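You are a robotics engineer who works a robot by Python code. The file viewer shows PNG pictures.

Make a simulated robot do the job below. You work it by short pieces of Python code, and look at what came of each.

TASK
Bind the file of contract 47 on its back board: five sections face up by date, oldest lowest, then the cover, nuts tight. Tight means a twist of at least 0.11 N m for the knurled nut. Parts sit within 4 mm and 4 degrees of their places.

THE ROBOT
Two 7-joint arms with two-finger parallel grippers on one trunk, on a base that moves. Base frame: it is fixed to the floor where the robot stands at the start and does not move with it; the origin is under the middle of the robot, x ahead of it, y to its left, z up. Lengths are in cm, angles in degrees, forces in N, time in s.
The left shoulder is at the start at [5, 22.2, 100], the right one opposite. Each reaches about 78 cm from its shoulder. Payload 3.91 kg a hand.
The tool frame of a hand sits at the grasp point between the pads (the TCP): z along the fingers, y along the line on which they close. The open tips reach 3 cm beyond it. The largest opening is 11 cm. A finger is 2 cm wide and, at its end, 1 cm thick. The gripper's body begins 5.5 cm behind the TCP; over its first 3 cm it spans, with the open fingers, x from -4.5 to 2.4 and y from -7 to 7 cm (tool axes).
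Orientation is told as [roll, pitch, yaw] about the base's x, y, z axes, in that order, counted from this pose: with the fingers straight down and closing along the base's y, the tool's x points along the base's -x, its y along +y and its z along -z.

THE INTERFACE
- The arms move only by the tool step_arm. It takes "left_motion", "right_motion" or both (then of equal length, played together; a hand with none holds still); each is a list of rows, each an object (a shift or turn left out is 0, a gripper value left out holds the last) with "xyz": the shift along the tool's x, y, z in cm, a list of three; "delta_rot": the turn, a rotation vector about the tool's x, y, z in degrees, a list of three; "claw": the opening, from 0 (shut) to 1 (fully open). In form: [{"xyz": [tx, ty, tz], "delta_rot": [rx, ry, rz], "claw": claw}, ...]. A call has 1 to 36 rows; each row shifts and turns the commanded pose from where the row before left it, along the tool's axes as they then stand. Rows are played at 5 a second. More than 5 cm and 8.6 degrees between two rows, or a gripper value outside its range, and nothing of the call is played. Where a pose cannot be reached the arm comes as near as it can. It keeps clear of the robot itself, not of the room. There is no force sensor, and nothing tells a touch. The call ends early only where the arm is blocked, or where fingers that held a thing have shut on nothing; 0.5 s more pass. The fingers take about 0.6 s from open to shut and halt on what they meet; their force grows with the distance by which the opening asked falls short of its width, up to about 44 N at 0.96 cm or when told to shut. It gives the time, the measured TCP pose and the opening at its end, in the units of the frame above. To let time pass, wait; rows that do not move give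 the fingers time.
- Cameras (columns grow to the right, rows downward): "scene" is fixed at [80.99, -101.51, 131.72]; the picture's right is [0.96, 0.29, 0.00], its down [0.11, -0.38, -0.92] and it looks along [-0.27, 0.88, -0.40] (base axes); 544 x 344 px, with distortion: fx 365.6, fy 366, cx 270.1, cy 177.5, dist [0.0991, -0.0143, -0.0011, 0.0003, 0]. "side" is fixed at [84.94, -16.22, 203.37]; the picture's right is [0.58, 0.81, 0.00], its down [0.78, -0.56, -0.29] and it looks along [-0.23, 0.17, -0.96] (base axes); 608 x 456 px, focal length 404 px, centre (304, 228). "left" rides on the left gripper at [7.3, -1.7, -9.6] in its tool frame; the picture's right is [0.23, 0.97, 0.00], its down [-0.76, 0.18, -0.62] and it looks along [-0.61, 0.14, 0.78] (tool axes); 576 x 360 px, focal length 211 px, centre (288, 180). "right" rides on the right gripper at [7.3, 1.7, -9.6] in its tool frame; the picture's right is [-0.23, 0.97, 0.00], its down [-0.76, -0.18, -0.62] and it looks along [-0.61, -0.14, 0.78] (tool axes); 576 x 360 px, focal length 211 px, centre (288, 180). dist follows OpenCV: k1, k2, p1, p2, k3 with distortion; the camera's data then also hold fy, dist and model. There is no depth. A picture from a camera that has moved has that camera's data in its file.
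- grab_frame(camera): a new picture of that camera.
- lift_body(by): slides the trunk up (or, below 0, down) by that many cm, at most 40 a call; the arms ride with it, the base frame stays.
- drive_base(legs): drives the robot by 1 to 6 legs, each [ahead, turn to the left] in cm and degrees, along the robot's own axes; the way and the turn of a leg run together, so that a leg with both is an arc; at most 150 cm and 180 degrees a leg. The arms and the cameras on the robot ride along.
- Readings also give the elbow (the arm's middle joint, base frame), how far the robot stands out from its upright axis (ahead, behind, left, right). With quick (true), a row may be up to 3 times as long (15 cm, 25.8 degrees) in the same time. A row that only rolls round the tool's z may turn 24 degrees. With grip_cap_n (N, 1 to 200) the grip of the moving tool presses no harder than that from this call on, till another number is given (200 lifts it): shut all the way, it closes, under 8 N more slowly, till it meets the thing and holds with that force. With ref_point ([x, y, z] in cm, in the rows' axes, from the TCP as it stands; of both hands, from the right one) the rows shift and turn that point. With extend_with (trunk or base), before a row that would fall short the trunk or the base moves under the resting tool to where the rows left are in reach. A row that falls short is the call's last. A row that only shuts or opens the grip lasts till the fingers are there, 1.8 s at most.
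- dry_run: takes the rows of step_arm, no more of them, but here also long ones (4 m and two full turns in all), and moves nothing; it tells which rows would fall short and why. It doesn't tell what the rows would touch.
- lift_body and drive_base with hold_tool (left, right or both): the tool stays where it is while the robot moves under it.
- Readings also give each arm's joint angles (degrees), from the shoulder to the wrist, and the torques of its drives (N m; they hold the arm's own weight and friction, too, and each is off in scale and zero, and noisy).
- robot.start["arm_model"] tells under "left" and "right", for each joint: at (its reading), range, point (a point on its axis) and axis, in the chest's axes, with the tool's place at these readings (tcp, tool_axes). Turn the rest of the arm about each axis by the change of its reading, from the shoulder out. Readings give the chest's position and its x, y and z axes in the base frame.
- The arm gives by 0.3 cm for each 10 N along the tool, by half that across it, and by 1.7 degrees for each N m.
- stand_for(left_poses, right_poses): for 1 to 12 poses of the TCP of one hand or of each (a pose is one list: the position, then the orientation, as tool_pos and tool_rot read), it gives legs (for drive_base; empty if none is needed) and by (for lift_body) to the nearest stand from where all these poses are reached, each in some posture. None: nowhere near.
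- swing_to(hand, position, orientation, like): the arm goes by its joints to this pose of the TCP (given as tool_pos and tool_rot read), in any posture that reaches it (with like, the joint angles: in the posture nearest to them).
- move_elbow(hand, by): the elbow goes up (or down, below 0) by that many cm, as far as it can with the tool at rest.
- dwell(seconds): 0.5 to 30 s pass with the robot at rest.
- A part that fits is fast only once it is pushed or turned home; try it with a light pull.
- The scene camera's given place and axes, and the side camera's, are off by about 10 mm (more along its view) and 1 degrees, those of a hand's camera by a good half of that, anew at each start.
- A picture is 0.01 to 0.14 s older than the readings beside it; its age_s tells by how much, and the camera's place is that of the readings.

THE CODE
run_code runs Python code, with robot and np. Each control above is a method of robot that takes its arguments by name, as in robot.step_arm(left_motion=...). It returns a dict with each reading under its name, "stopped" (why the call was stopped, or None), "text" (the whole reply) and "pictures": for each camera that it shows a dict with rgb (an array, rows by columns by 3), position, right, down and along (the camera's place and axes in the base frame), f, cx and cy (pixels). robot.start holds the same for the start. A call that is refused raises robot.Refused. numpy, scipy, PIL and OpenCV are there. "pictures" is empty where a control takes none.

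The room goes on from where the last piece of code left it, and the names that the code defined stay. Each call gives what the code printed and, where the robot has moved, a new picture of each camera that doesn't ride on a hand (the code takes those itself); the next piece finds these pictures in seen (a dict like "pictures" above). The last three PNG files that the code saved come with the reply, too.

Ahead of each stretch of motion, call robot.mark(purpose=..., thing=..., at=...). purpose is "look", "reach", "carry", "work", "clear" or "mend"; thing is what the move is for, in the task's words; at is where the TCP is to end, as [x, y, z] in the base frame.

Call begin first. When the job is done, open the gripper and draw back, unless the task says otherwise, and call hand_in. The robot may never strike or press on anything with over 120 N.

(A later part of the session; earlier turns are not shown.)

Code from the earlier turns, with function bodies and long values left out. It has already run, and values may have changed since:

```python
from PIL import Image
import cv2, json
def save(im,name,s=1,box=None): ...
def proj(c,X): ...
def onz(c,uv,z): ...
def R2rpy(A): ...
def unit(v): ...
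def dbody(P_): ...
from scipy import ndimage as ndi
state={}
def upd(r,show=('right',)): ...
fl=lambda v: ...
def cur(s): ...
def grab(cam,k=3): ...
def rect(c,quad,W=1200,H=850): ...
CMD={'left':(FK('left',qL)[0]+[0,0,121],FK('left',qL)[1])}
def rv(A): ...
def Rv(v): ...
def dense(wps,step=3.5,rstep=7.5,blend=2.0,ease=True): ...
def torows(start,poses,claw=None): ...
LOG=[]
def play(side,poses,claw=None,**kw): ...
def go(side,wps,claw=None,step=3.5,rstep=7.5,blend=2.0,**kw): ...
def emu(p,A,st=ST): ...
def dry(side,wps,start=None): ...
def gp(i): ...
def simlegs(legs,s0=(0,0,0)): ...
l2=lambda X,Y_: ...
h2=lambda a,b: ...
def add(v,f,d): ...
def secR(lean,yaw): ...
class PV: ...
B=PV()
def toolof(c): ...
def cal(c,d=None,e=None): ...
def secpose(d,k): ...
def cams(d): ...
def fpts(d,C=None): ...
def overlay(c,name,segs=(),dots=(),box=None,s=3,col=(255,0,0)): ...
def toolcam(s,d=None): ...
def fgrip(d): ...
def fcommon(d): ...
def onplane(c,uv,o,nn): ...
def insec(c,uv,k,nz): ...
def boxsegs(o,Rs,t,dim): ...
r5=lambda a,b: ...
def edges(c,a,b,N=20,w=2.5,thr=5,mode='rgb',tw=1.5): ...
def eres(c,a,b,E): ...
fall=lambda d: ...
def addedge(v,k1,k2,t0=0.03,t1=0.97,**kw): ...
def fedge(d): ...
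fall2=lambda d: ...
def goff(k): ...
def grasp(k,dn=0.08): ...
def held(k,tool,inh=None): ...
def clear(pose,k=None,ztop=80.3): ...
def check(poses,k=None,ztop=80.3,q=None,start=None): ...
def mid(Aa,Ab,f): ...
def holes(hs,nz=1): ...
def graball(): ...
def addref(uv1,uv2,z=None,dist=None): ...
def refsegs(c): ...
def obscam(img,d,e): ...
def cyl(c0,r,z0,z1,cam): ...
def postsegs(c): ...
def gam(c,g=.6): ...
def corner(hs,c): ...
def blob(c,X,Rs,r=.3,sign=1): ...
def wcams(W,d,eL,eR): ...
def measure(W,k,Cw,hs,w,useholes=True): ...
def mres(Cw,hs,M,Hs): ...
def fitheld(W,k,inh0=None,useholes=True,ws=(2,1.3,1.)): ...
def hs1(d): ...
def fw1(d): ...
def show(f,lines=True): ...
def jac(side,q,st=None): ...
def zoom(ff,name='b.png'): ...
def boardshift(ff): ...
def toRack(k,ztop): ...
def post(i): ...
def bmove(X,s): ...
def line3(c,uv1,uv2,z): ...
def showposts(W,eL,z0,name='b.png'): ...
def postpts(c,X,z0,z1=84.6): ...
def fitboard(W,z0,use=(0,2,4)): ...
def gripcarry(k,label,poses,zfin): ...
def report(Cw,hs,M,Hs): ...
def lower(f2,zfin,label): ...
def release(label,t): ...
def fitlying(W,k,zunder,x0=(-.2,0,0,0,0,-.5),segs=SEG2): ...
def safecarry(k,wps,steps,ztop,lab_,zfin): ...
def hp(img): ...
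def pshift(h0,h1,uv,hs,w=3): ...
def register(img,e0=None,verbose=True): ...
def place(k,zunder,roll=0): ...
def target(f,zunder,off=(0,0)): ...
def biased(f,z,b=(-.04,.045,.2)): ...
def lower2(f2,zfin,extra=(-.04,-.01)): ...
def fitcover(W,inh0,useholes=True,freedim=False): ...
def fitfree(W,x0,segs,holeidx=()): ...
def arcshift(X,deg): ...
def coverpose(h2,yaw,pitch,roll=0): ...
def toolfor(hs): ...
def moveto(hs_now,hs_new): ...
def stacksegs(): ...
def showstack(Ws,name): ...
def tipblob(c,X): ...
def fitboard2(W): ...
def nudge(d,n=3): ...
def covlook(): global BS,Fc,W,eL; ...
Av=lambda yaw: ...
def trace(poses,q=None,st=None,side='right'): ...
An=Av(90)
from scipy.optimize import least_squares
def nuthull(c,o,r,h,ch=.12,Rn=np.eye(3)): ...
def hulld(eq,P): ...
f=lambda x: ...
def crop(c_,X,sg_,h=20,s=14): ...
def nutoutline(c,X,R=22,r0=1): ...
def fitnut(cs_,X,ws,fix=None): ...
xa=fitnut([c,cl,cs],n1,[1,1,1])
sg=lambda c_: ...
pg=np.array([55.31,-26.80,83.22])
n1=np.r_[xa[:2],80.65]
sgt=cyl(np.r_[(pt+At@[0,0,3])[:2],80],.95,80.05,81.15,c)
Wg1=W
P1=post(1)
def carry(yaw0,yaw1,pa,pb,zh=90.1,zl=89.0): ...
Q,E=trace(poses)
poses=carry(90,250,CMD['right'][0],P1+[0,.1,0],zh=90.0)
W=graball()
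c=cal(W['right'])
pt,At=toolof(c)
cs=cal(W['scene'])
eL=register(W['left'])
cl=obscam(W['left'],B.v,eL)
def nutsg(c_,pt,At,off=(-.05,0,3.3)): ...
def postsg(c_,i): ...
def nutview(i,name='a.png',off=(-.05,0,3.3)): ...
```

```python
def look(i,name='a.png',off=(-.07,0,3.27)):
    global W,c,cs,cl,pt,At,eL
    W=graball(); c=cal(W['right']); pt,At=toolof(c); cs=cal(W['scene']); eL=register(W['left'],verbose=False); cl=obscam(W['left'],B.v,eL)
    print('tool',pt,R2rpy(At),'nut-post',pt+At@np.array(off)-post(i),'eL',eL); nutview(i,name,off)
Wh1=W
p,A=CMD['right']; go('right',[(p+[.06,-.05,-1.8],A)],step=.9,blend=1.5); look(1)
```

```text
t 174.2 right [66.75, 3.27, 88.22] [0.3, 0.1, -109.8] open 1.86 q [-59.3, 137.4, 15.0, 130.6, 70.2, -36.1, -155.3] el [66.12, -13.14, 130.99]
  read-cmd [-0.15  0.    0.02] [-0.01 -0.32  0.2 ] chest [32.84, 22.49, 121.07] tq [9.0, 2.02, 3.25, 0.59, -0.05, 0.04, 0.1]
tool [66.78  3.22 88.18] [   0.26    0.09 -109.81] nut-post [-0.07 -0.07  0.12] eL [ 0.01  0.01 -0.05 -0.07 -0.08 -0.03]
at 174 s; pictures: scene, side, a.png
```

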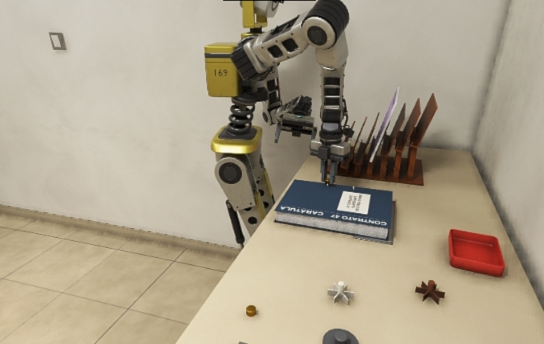

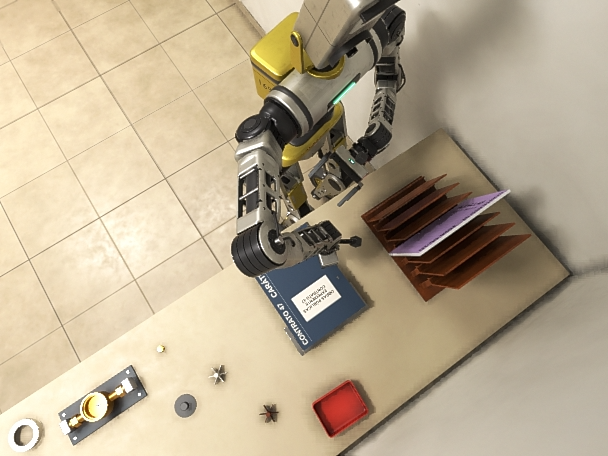

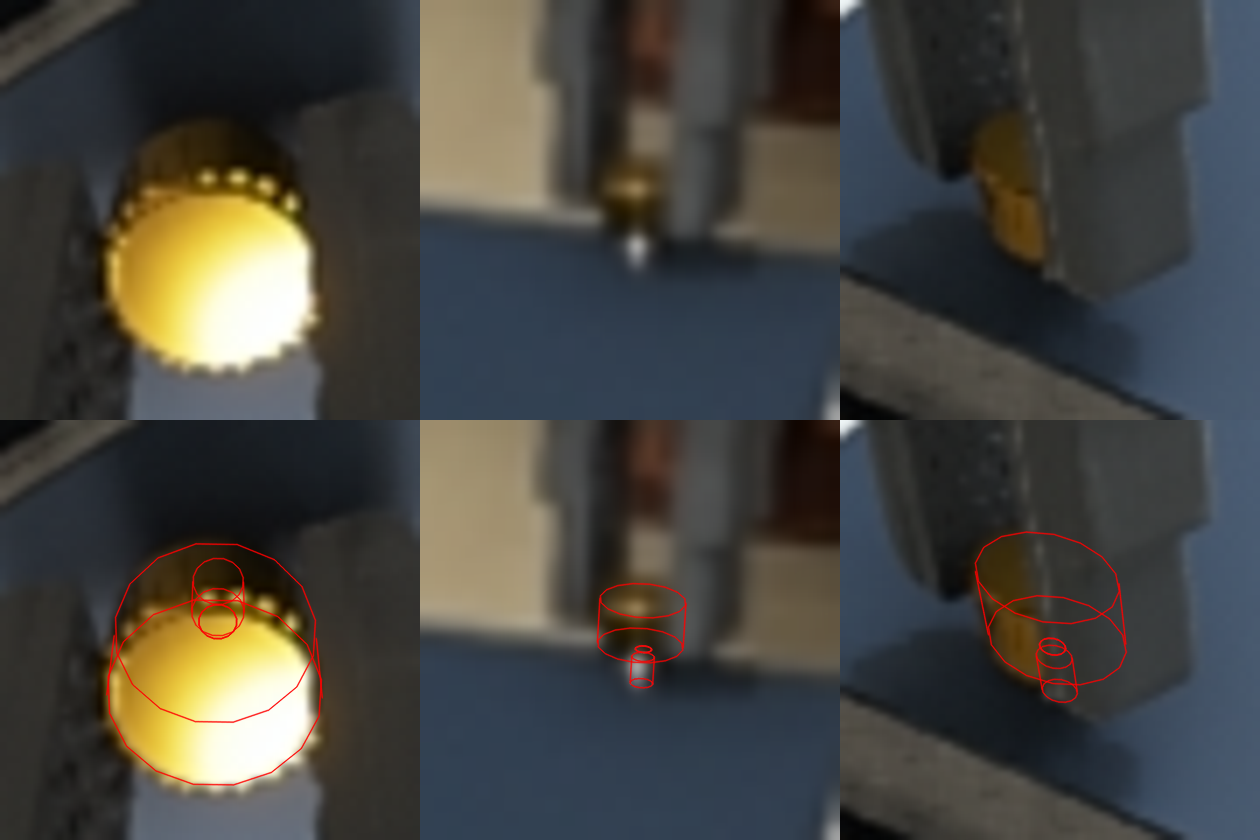

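```python
save(np.hstack([crop(c,post(2),s_,h=14,s=16) for s_ in([],postsg(c,2))]),'b.png')
tq0=np.array(state['right_joint torques'])
p,A=CMD['right']; go('right',[(p+[.06,.06,-.1],A),(p+[.06,.06,-.62],A)],step=.2,blend=1); look(1)
print(np.array(state['right_joint torques'])-tq0)
```

```text
t 175.5 right [66.73, 3.33, 87.6] [0.1, 0.1, -109.9] open 1.86 q [-60.8, 137.5, 15.3, 129.8, 69.1, -35.9, -154.5] el [66.51, -13.32, 130.18]
  read-cmd [-0.23  0.    0.02] [ 0.06 -0.13  0.1 ] chest [32.83, 22.49, 121.07] tq [8.8, 2.88, 3.46, 0.3, 0.04, 0.19, 0.02]
tool [66.82  3.21 87.55] [   0.15    0.12 -109.93] nut-post [-0.03 -0.08 -0.51] eL [ 0.01 -0.   -0.07 -0.08 -0.09 -0.04]
[-0.2   0.86  0.21 -0.29  0.09  0.15 -0.08]
at 175 s; pictures: scene, side, b.png, a.png
```

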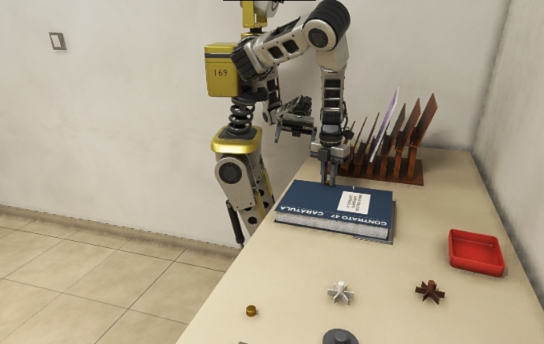

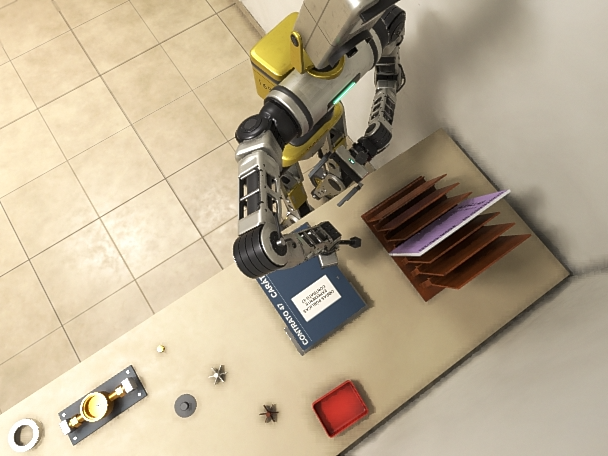

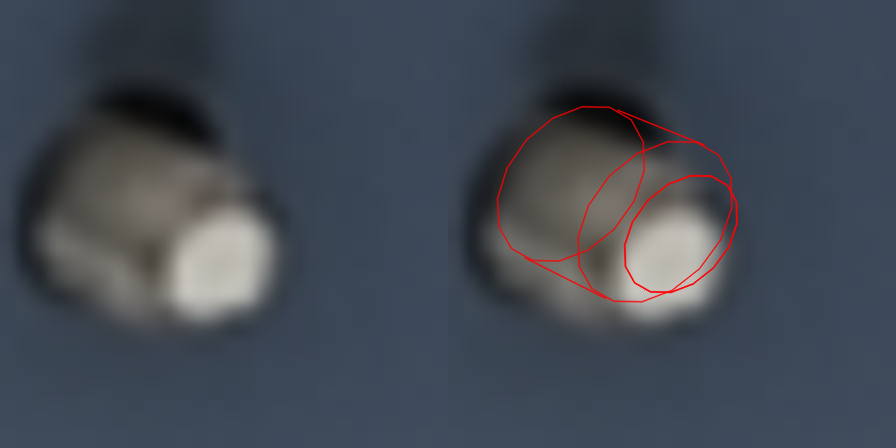

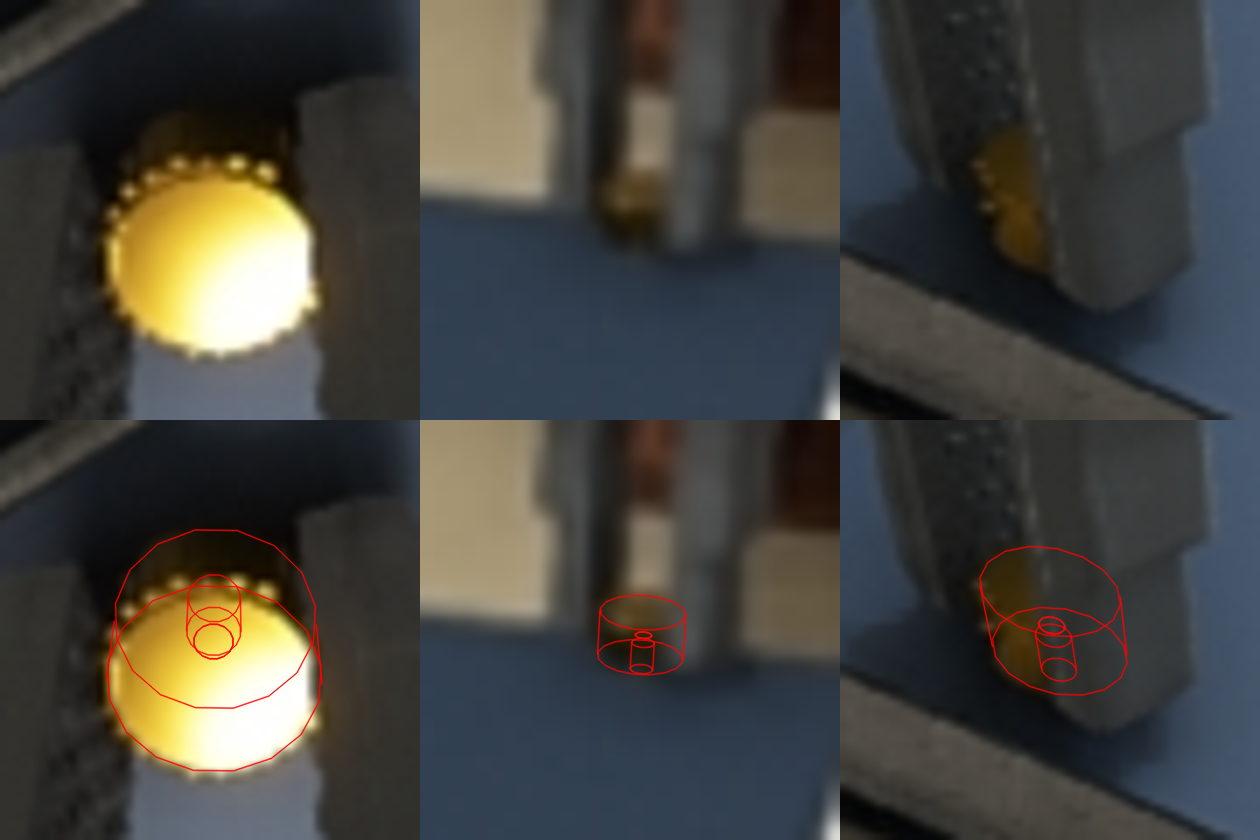

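```python
tqs=[tq0,np.array(state['right_joint torques'])]; tq0=np.mean(tqs,0)
def force(tq=None,t0=None):
    J=jac('right',np.array(state['right_joint angles'])); d=np.array(state['right_joint torques'] if tq is None else tq)-(tq0 if t0 is None else t0)
    sg=np.array([.35,.35,.25,.25,.08,.08,.04]); M=np.vstack([J/sg[:,None],np.diag([1/30]*3+[1/.15,1/.15,1/1.])]); return np.linalg.lstsq(M,np.r_[d/sg,np.zeros(6)],rcond=None)[0]
p,A=CMD['right']; go('right',[(p+[0,0,-.26],A)],step=.13,blend=.5); look(1)
print('applied',force())
```

```text
t 176.2 right [66.73, 3.34, 87.57] [0.4, 0.0, -109.9] open 1.86 q [-61.0, 137.6, 15.4, 129.7, 68.8, -35.9, -154.2] el [66.75, -12.86, 130.21]
  read-cmd [-0.23  0.01  0.25] [-0.14 -0.38  0.1 ] chest [32.7, 22.59, 121.22] tq [7.2, 1.84, 2.83, 0.49, -0.2, 0.27, 0.04]
tool [66.82  3.31 87.54] [   0.35    0.09 -109.85] nut-post [-0.02  0.02 -0.52] eL [-0.02 -0.   -0.06 -0.08 -0.11 -0.05]
applied [-0.19  0.87 -6.98  0.02 -0.13  0.04]
at 176 s; pictures: scene, side, a.png
```

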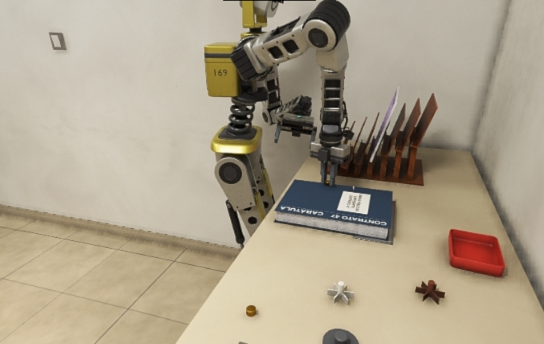

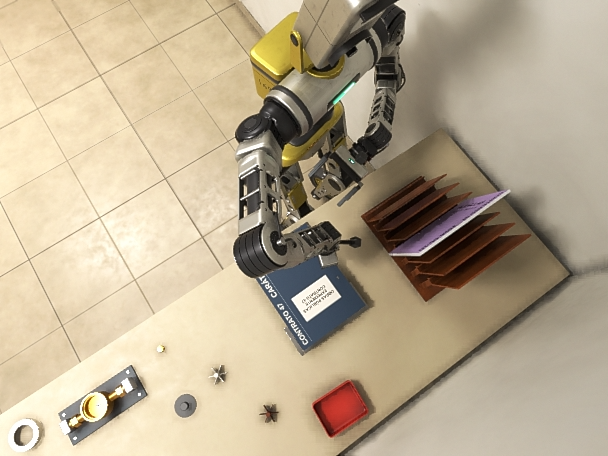

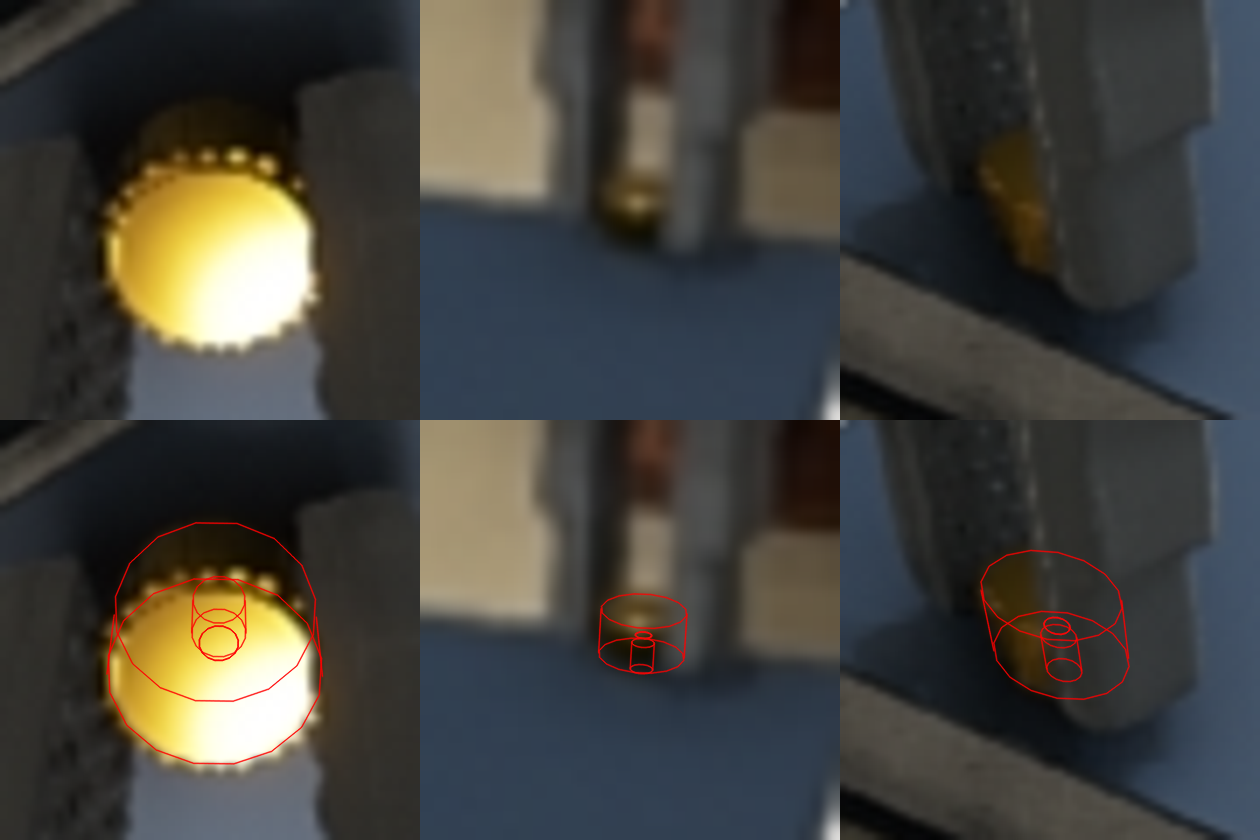

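```python
NOFF=np.array([-.08,0,0])
def turn(deg,dz=0.,per=15.,claw=None):
    p,A=CMD['right']; o=p+A@NOFF; n=int(np.ceil(abs(deg)/per)); poses=[]
    for i in range(1,n+1):
        A2=Rv(np.array([0,0,-deg*i/n]))@A; poses.append((o-A2@NOFF+[0,0,dz*i/n],A2))
    return play('right',poses,claw)
robot.mark(purpose='work',thing='knurled nut on the near post: screw it tight',at=fl(CMD['right'][0]))
try: turn(120,-.03)
except robot.Refused as e: print('refused',e); turn(120,-.03,8)
look(1); print('applied',force())
```

```text
t 178.1 right [66.88, 3.16, 87.54] [-0.2, 0.1, 130.5] open 1.85 q [-64.1, 130.4, 21.2, 129.5, 69.3, -42.6, -39.5] el [65.29, -16.04, 128.28]
  read-cmd [-0.1  -0.03  0.25] [ 0.05 -0.22  0.5 ] chest [32.76, 22.49, 121.14] tq [8.02, 1.97, 2.66, 0.56, -0.22, 0.04, 0.04]
tool [66.87  3.14 87.45] [ -0.17   0.04 130.44] nut-post [-0.01 -0.02 -0.61] eL [-0.    0.   -0.05 -0.09 -0.11 -0.04]
applied [-0.37 -0.49 -3.47  0.03 -0.17  0.04]
at 178 s; pictures: scene, side, a.png
```

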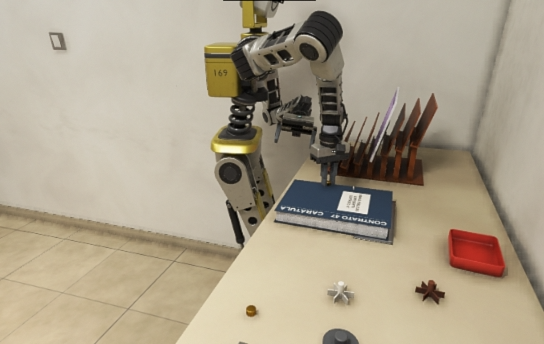

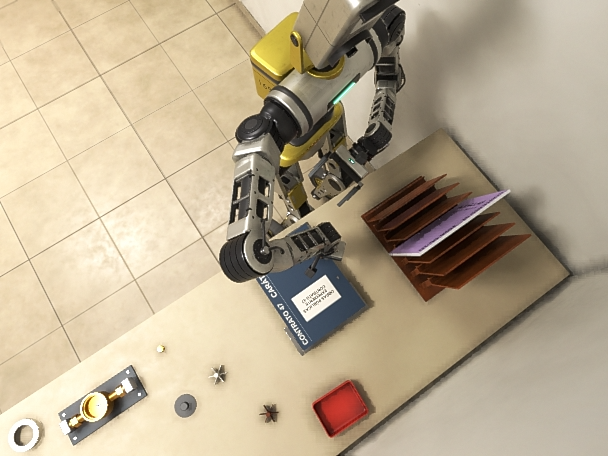

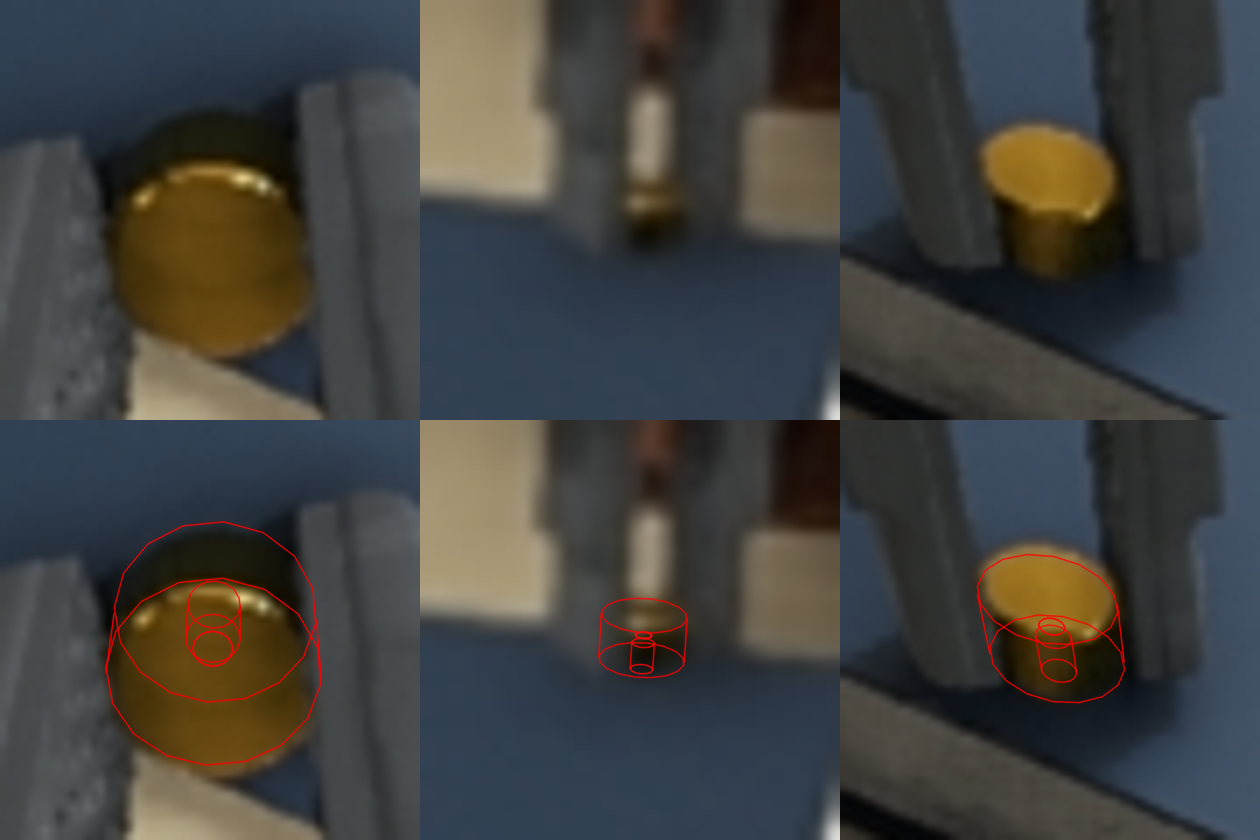

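```python
def topfit(c_,X,r=.85,w=2.5,angs=None,ch=(1,1,-2),free='z'):
    """fits the bright top face's rim"""
    g=c_['rgb'].astype(float)@np.array(ch,float); X=np.array(X,float)
    for w_ in (w,1.5):
        P=[]; uc=proj(c_,X)
        for a in np.radians(np.arange(0,360,8) if angs is None else angs):
            u=proj(c_,X+[r*np.cos(a),r*np.sin(a),0]); n=unit(u-uc); tt=np.arange(-w_,w_,.05); s=ndi.map_coordinates(g,[u[1]+tt*n[1]-.5,u[0]+tt*n[0]-.5],order=3); d=-np.gradient(ndi.gaussian_filter1d(s,5)); i=np.argmax(d)
            if 3<i<len(tt)-4: P.append(u+tt[i]*n)
        P=np.array(P); dv=unit((X-c_['position'])*[1,1,0]); lat=np.cross([0,0,1],dv)
        f=lambda x:np.array([np.linalg.norm(onz(c_,u,X[2]+x[1])[:2]-(X+x[0]*lat)[:2])-x[2] for u in P])
        s=least_squares(f,[0.001,0.001,r],loss='soft_l1',f_scale=.02); X=X+s.x[0]*lat+[0,0,s.x[1]]; r=s.x[2]
    return X,r,np.median(abs(s.fun))
print(topfit(cl,np.r_[P1[:2],85.45]))
Wt={120:W}
turn(90,-.03); look(1); print('applied',force()); Wt[210]=W; print(topfit(cl,np.r_[P1[:2],85.45]))
```

```text
(array([66.8 ,  3.19, 85.42]), np.float64(0.9096584031176734), np.float64(0.025682366455263228))
t 179.8 right [66.78, 3.07, 87.41] [-0.1, -0.1, 40.6] open 1.83 q [-64.3, 130.7, 21.1, 129.8, 68.5, -42.7, 51.3] el [65.26, -15.94, 128.17]
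  read-cmd [-0.09 -0.13  0.15] [-0.01 -0.14  0.6 ] chest [32.78, 22.47, 121.18] tq [8.7, 1.45, 2.83, 0.74, 0.13, 0.02, 0.1]
tool [66.77  3.03 87.38] [-0.13 -0.11 40.52] nut-post [-0.01 -0.14 -0.68] eL [ 0.01  0.   -0.05 -0.07 -0.1  -0.03]
applied [-1.03 -1.3   0.35  0.13 -0.02 -0.04]
(array([66.94,  3.29, 85.61]), np.float64(0.8554167222934917), np.float64(0.04592742300087316))
at 180 s; pictures: scene, side, a.png
```

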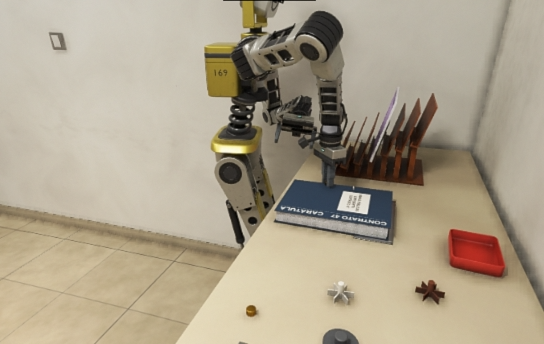

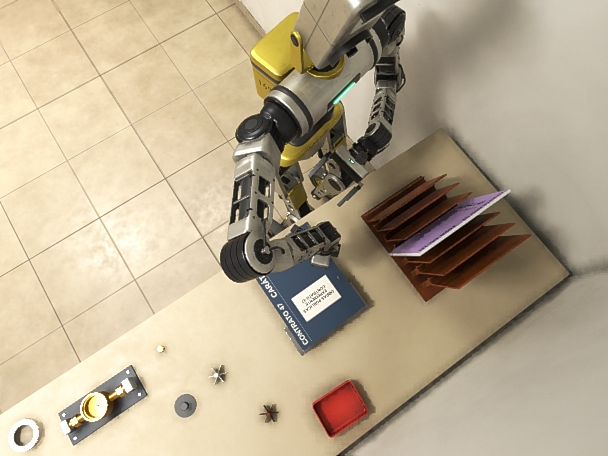

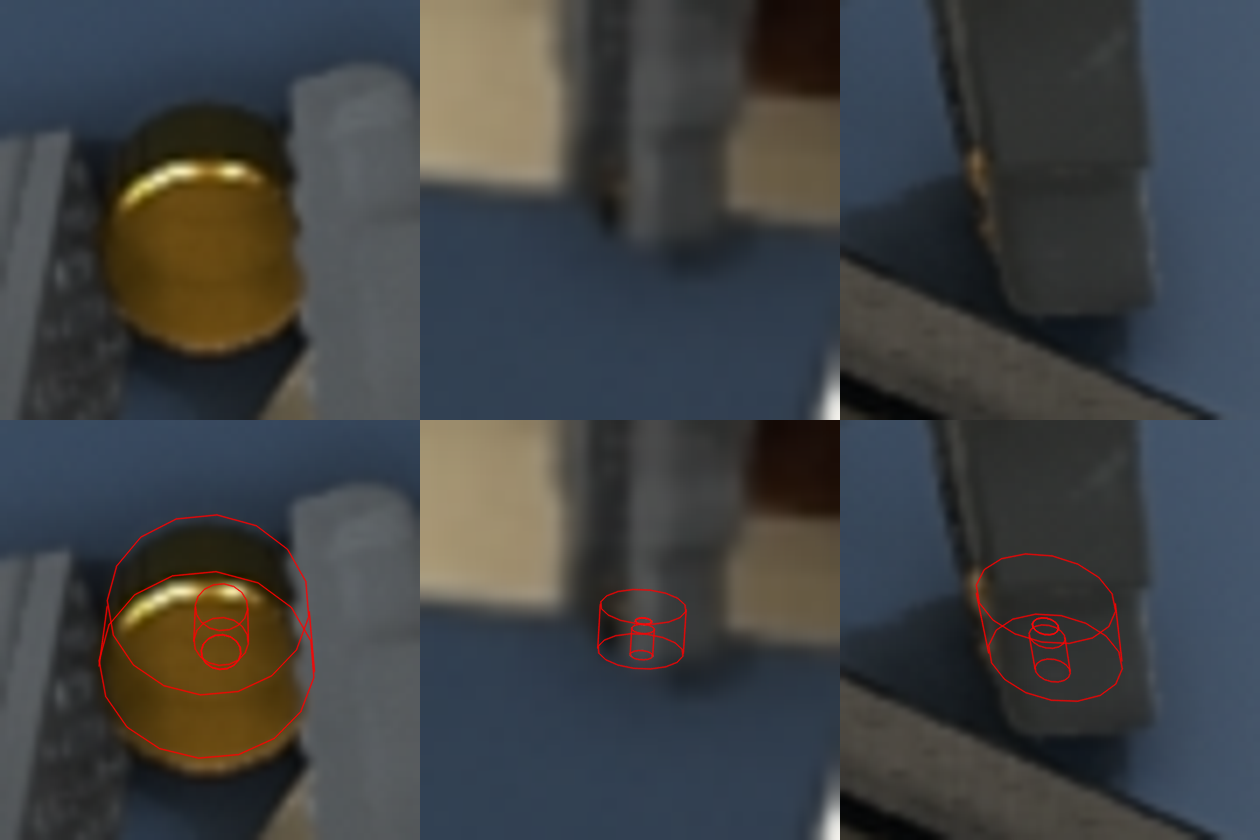

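```python
turn(60,-.03); print('applied',force())
if state['right_joint torques'][6]<.25:
    turn(50,-.03); print('applied',force())
look(1); Wt[320]=W; print(topfit(cl,np.r_[P1[:2],85.35]))
```

```text
t 181.1 right [66.7, 3.22, 87.44] [0.2, -0.2, -19.7] open 1.83 q [-64.7, 129.9, 21.8, 129.9, 68.4, -43.2, 111.1] el [65.12, -16.12, 127.61]
  read-cmd [-0.16 -0.06  0.21] [ 0.12 -0.26  0.3 ] chest [32.78, 22.48, 121.11] tq [7.98, 1.6, 2.28, -0.02, -0.14, -0.61, 0.04]
applied [-0.08 -3.56 -1.53 -0.01 -0.1   0.03]
t 182.3 right [66.81, 3.27, 87.32] [0.0, 0.1, -69.5] open 1.82 q [-66.4, 128.0, 24.3, 129.5, 68.8, -45.4, 159.5] el [64.76, -17.01, 127.14]
  read-cmd [-0.1  -0.06  0.12] [0.09 0.03 0.5 ] chest [32.76, 22.5, 121.16] tq [7.15, 1.75, 2.47, -0.07, -0.22, -0.46, 0.08]
applied [ 0.09 -2.2  -4.27 -0.09 -0.15 -0.  ]
tool [66.84  3.17 87.29] [  0.01   0.06 -69.57] nut-post [ 0.02 -0.11 -0.77] eL [ 0.    0.04 -0.01 -0.07 -0.08 -0.02]
(array([66.83,  3.21, 85.43]), np.float64(0.9024288082731603), np.float64(0.03438501053572096))
at 182 s; pictures: scene, side, a.png
```

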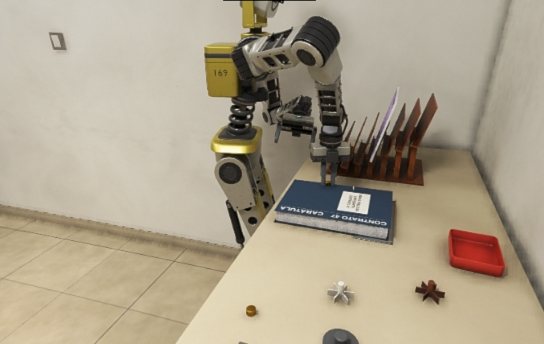

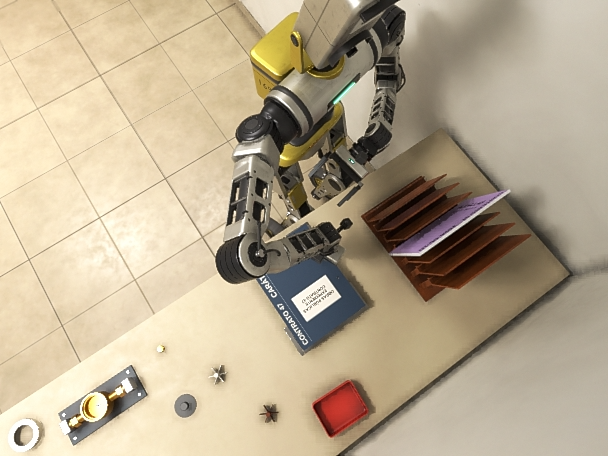

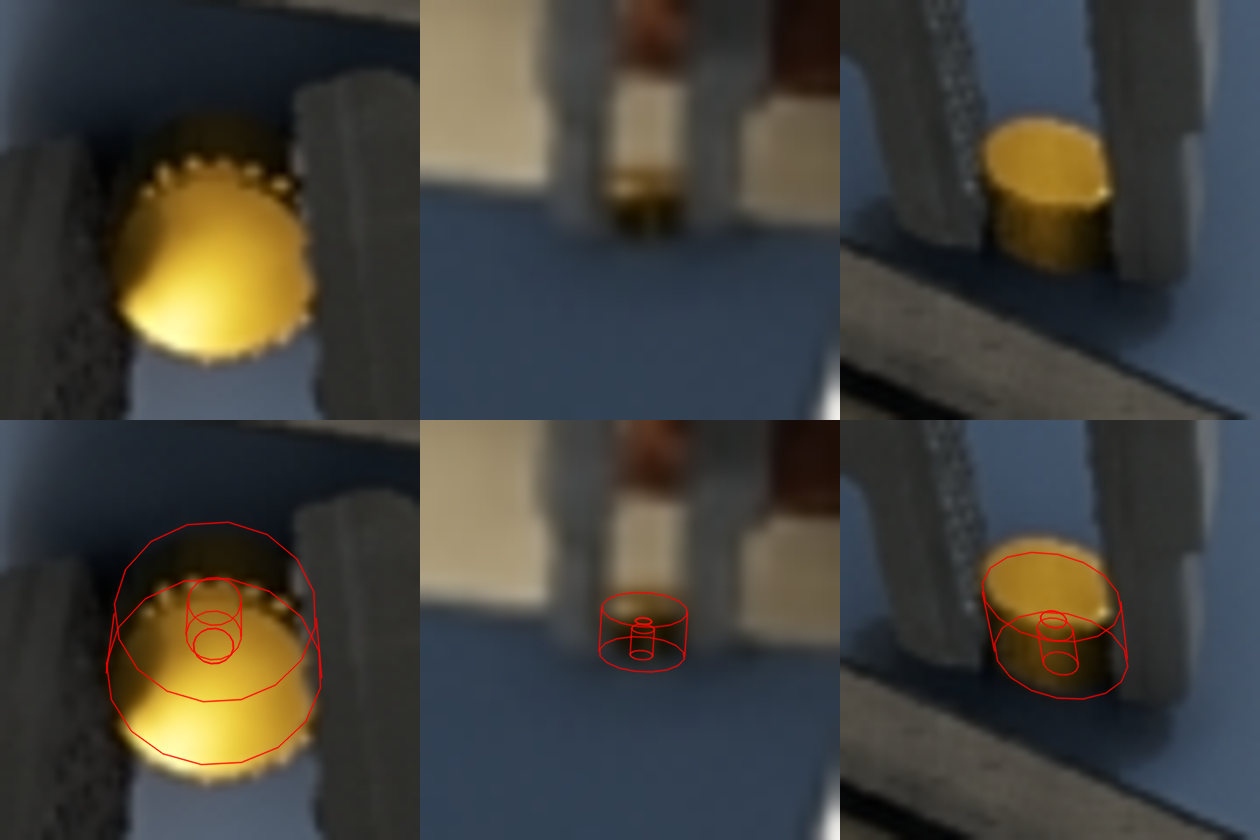

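```python
def enh(img,box,s=10,g=.5):
    I=img[box[1]:box[3],box[0]:box[2]].astype(float); I=255*(np.clip(I,0,255)/255)**g
    return cv2.resize(I.astype(np.uint8),None,fx=s,fy=s,interpolation=cv2.INTER_CUBIC)
Ws=[Wg1,Wh1,Wt[120],Wt[210],Wt[320]]
bx=(264,124,308,170)
T=[enh(w['right']['rgb'],bx,10,.6) for w in Ws]+[np.zeros((460,440,3),np.uint8)]
save(np.vstack([np.hstack(T[:3]),np.hstack(T[3:])]),'a.png')
avg=lambda cam,n=8:np.mean([grab(cam)['rgb'].astype(float) for i in range(n)],0)
La=avg('left'); print(np.std(La-W['left']['rgb']))
save(np.hstack([enh(im,(148,52,190,90),15,.6) for im in(Wt[120]['left']['rgb'],La)]),'b.png')
print([ (l[2]['time'],l[2]['right_joint torques'][6]) for l in LOG if l[0]=='right'][-30:])
```

```text
0.5041794691846642
[(125.4, -0.06), (126.5, 0.18), (127.9, 0.1), (130.2, -0.04), (135.1, 0.01), (135.6, 0.04), (142.7, 0.07), (143.9, 0.08), (144.8, 0.05), (147.1, -0.04), (148.9, 0.03), (150.2, 0.03), (151.7, 0.01), (152.8, -0.17), (155.0, 0.06), (157.1, -0.01), (158.0, -0.03), (159.2, 0.1), (161.0, -0.03), (162.0, 0.02), (165.1, 0.06), (166.3, -0.02), (173.1, 0.07), (174.2, 0.1), (175.5, 0.02), (176.2, 0.04), (178.1, 0.04), (179.8, 0.1), (181.1, 0.04), (182.3, 0.08)]
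at 182 s; pictures: a.png, b.png
```

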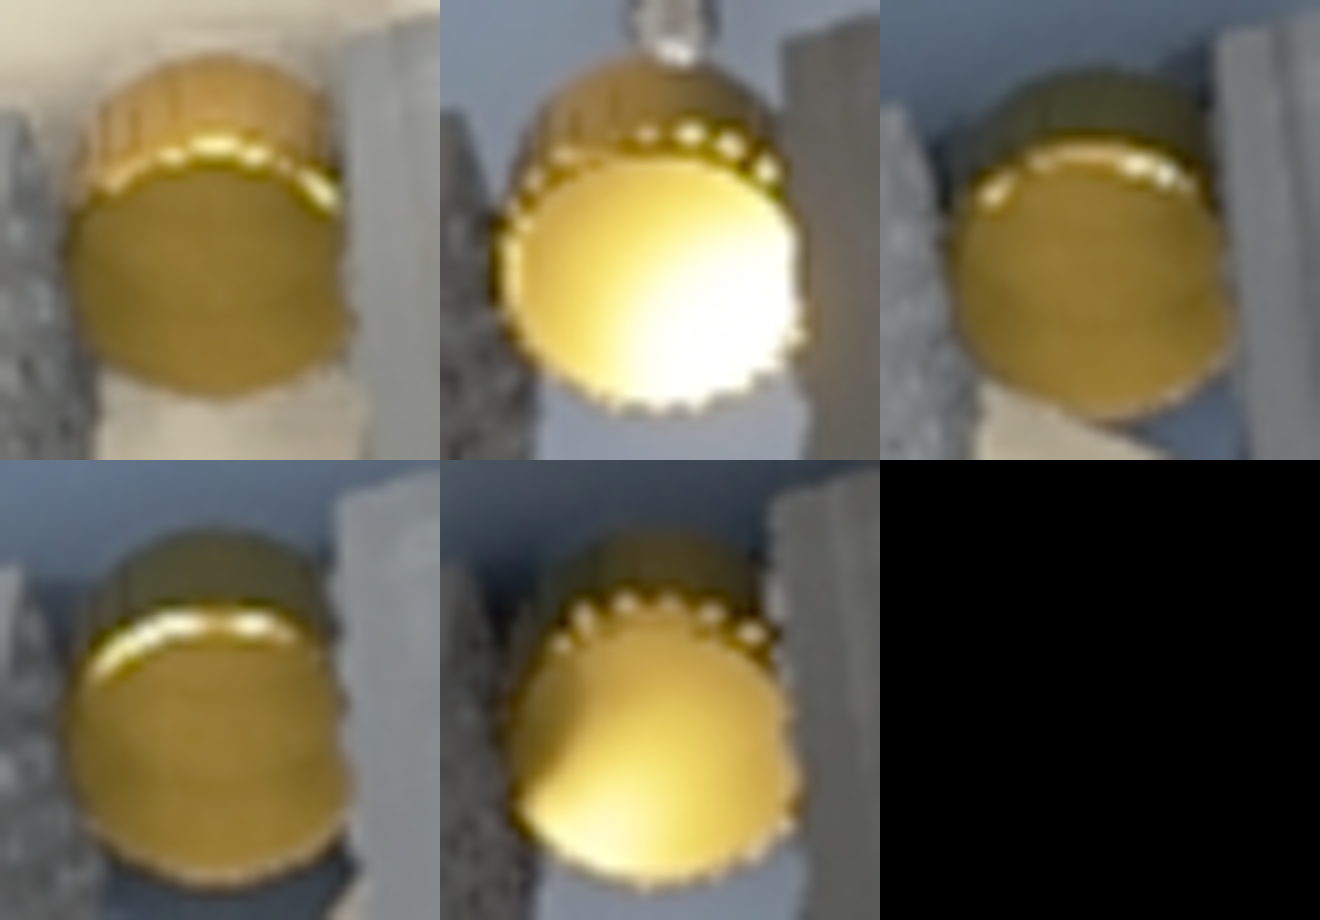

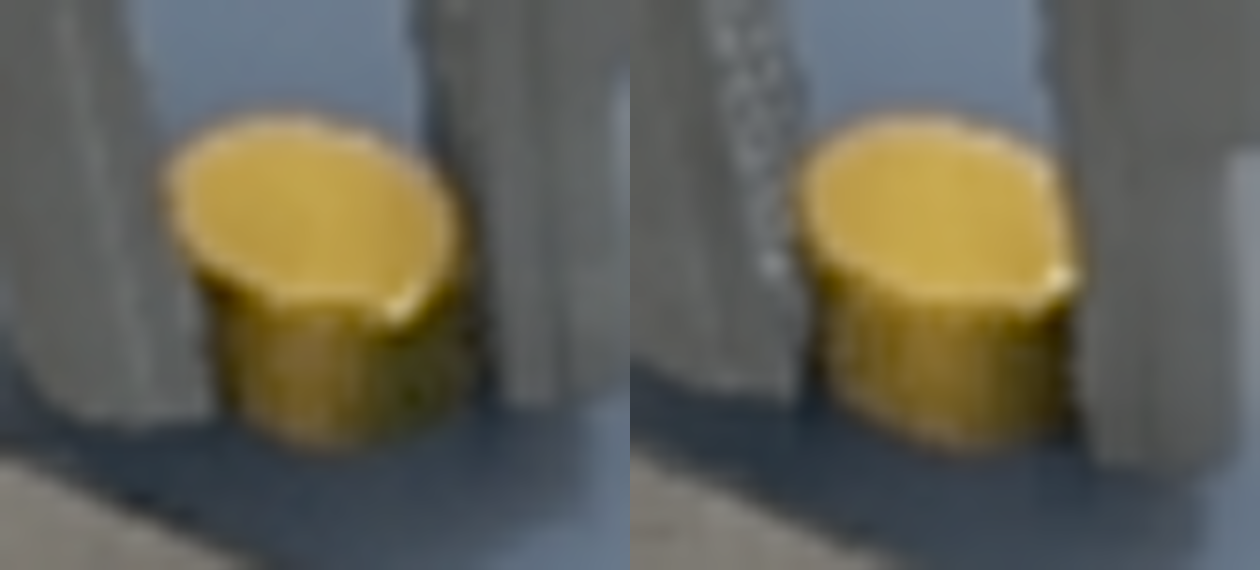

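```python
Rb=avg('right')
p,A=CMD['right']; A2=Rv(np.array([0,0,-7.]))@A
play('right',[(p,A),(p+[0,0,.1],A2),(p+[0,0,.32],A2)],claw=0.0,grip_cap_n=32); print('applied',force())
look(1); print(topfit(cl,np.r_[P1[:2],85.4])); Ra=avg('right'); Lb=La; La=avg('left')
save(np.vstack([np.hstack([enh(im,(264,124,309,169),12,.6) for im in(Rb,Ra)]),np.hstack([enh(im,(151,53,187,89),15,.6) for im in(Lb,La)])]),'b.png')
```

```text
t 183.0 right [66.82, 3.27, 87.32] [0.1, 0.2, -76.9] open 1.76 q [-66.4, 127.9, 24.3, 129.5, 68.7, -45.3, 166.7] el [64.77, -16.86, 126.95]
  read-cmd [-0.09 -0.06 -0.2 ] [ 0.22 -0.05  0.1 ] chest [32.76, 22.51, 121.12] tq [10.53, 2.07, 3.97, 1.03, 0.1, -0.77, 0.09]
applied [-1.34 -4.15 11.21 -0.06 -0.07 -0.02]
tool [66.82  3.22 87.3 ] [  0.06   0.25 -76.9 ] nut-post [-0.   -0.05 -0.76] eL [ 0.04  0.01 -0.04 -0.08 -0.07 -0.02]
(array([66.87,  3.24, 85.4 ]), np.float64(0.8604398288566274), np.float64(0.04435705100869458))
at 183 s; pictures: scene, side, a.png, b.png
```

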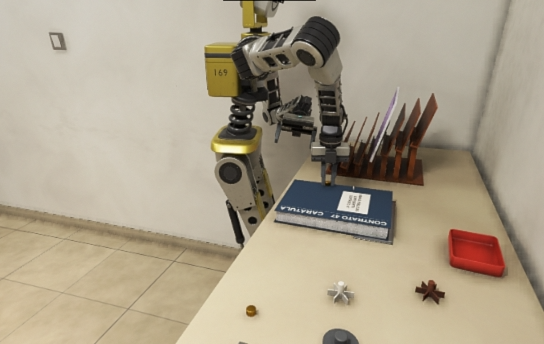

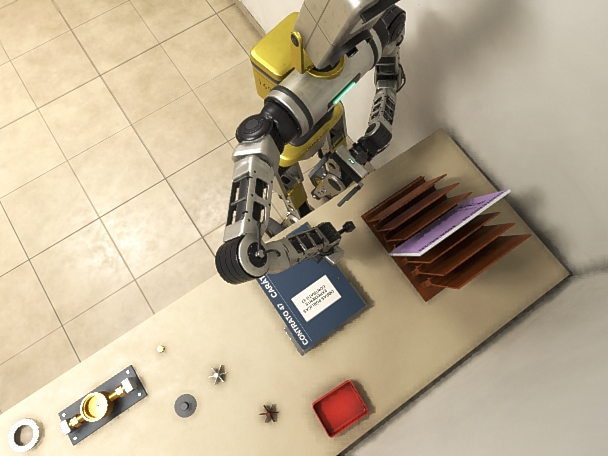

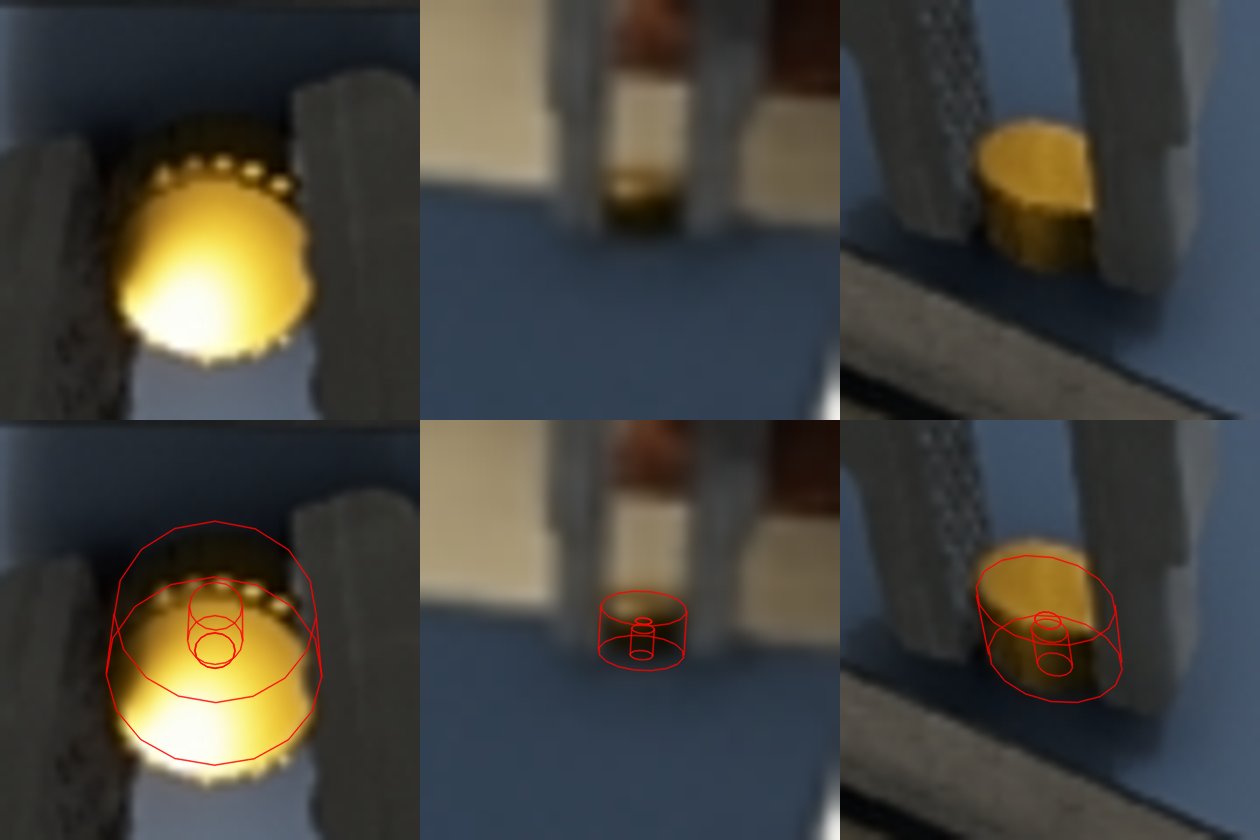

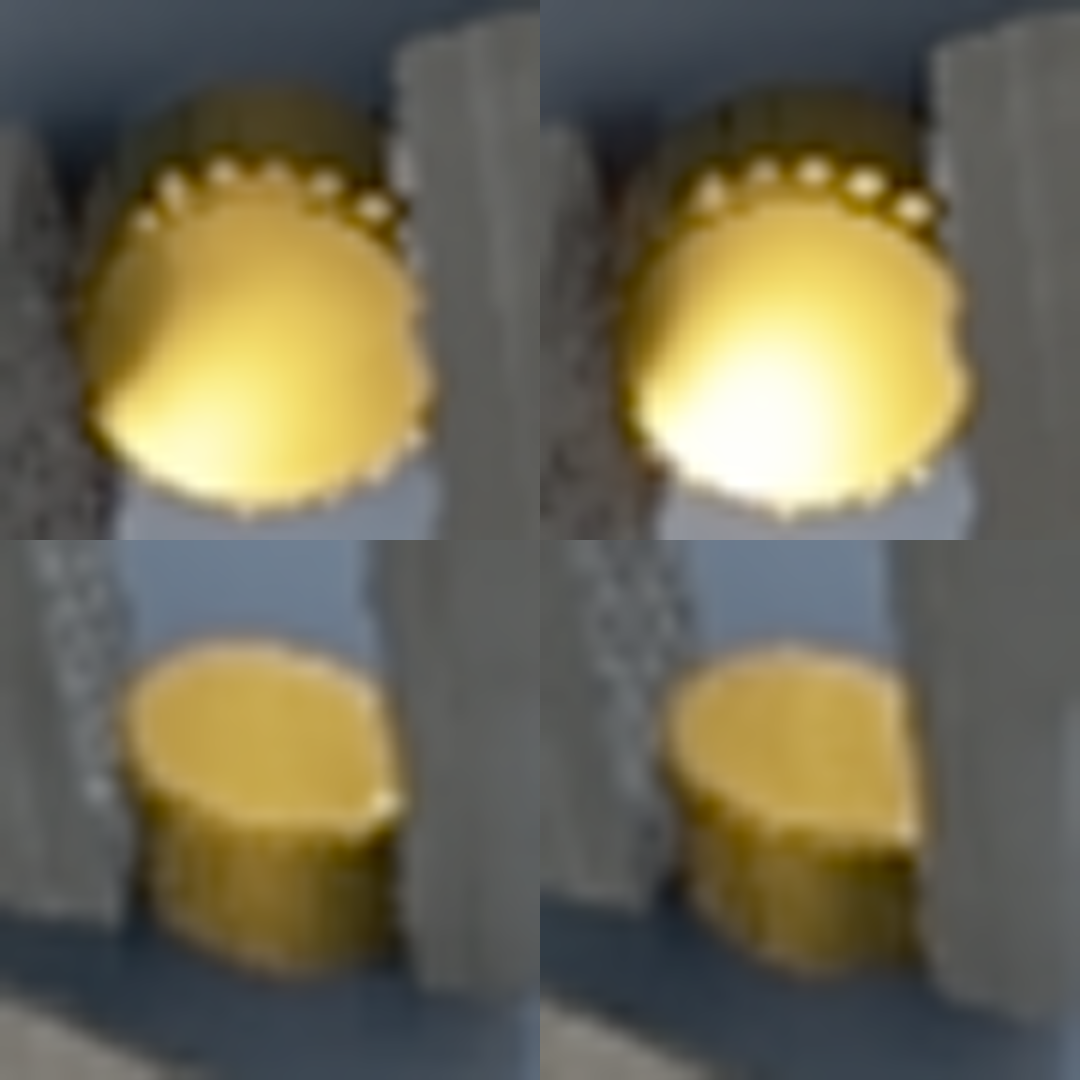

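```python
def rewind(o,deg=330,per=22,op=.29):
    global NOFF
    p,A=CMD['right']; n=int(np.ceil(deg/per)); p1=np.r_[p[:2],o[2]]
    poses=[(p1,A),(p1,A)]+[(p1+(o-p1)*min(1,i/4),Rv(np.array([0,0,deg*i/n]))@A) for i in range(1,n+1)]
    if abs(p1[2]-p[2])<.1: poses=[(p,A)]+poses[2:]; cw=op
    else: cw=[None]+[op]*(n+1)
    play('right',poses,cw); NOFF=np.zeros(3)
def shut(cap): return upd(robot.step_arm(right_motion=[{'claw':0.0}],grip_cap_n=cap))
p,A=CMD['right']; O1=p+A@NOFF+[.01,.03,0]; O1[2]=87.28; print(O1)
rewind(O1,330); tq0=np.array(state['right_joint torques']); look(1,off=(0,0,3.05))
```

```text
[66.93  3.28 87.28]
t 187.1 right [66.85, 3.28, 87.29] [0.2, 0.0, -106.6] open 3.19 q [-60.5, 140.5, 13.2, 129.6, 67.9, -32.9, -155.1] el [66.83, -12.19, 130.87]
  read-cmd [-0.08 -0.    0.01] [-0.06 -0.19  0.4 ] chest [32.73, 22.49, 121.07] tq [8.88, 2.65, 3.03, 0.91, -0.03, -0.02, 0.02]
tool [66.78  3.25 87.18] [   0.2     0.01 -106.55] nut-post [-0.05  0.03 -0.66] eL [ 0.02  0.02 -0.04 -0.07 -0.07 -0.03]
at 187 s; pictures: scene, side, a.png
```

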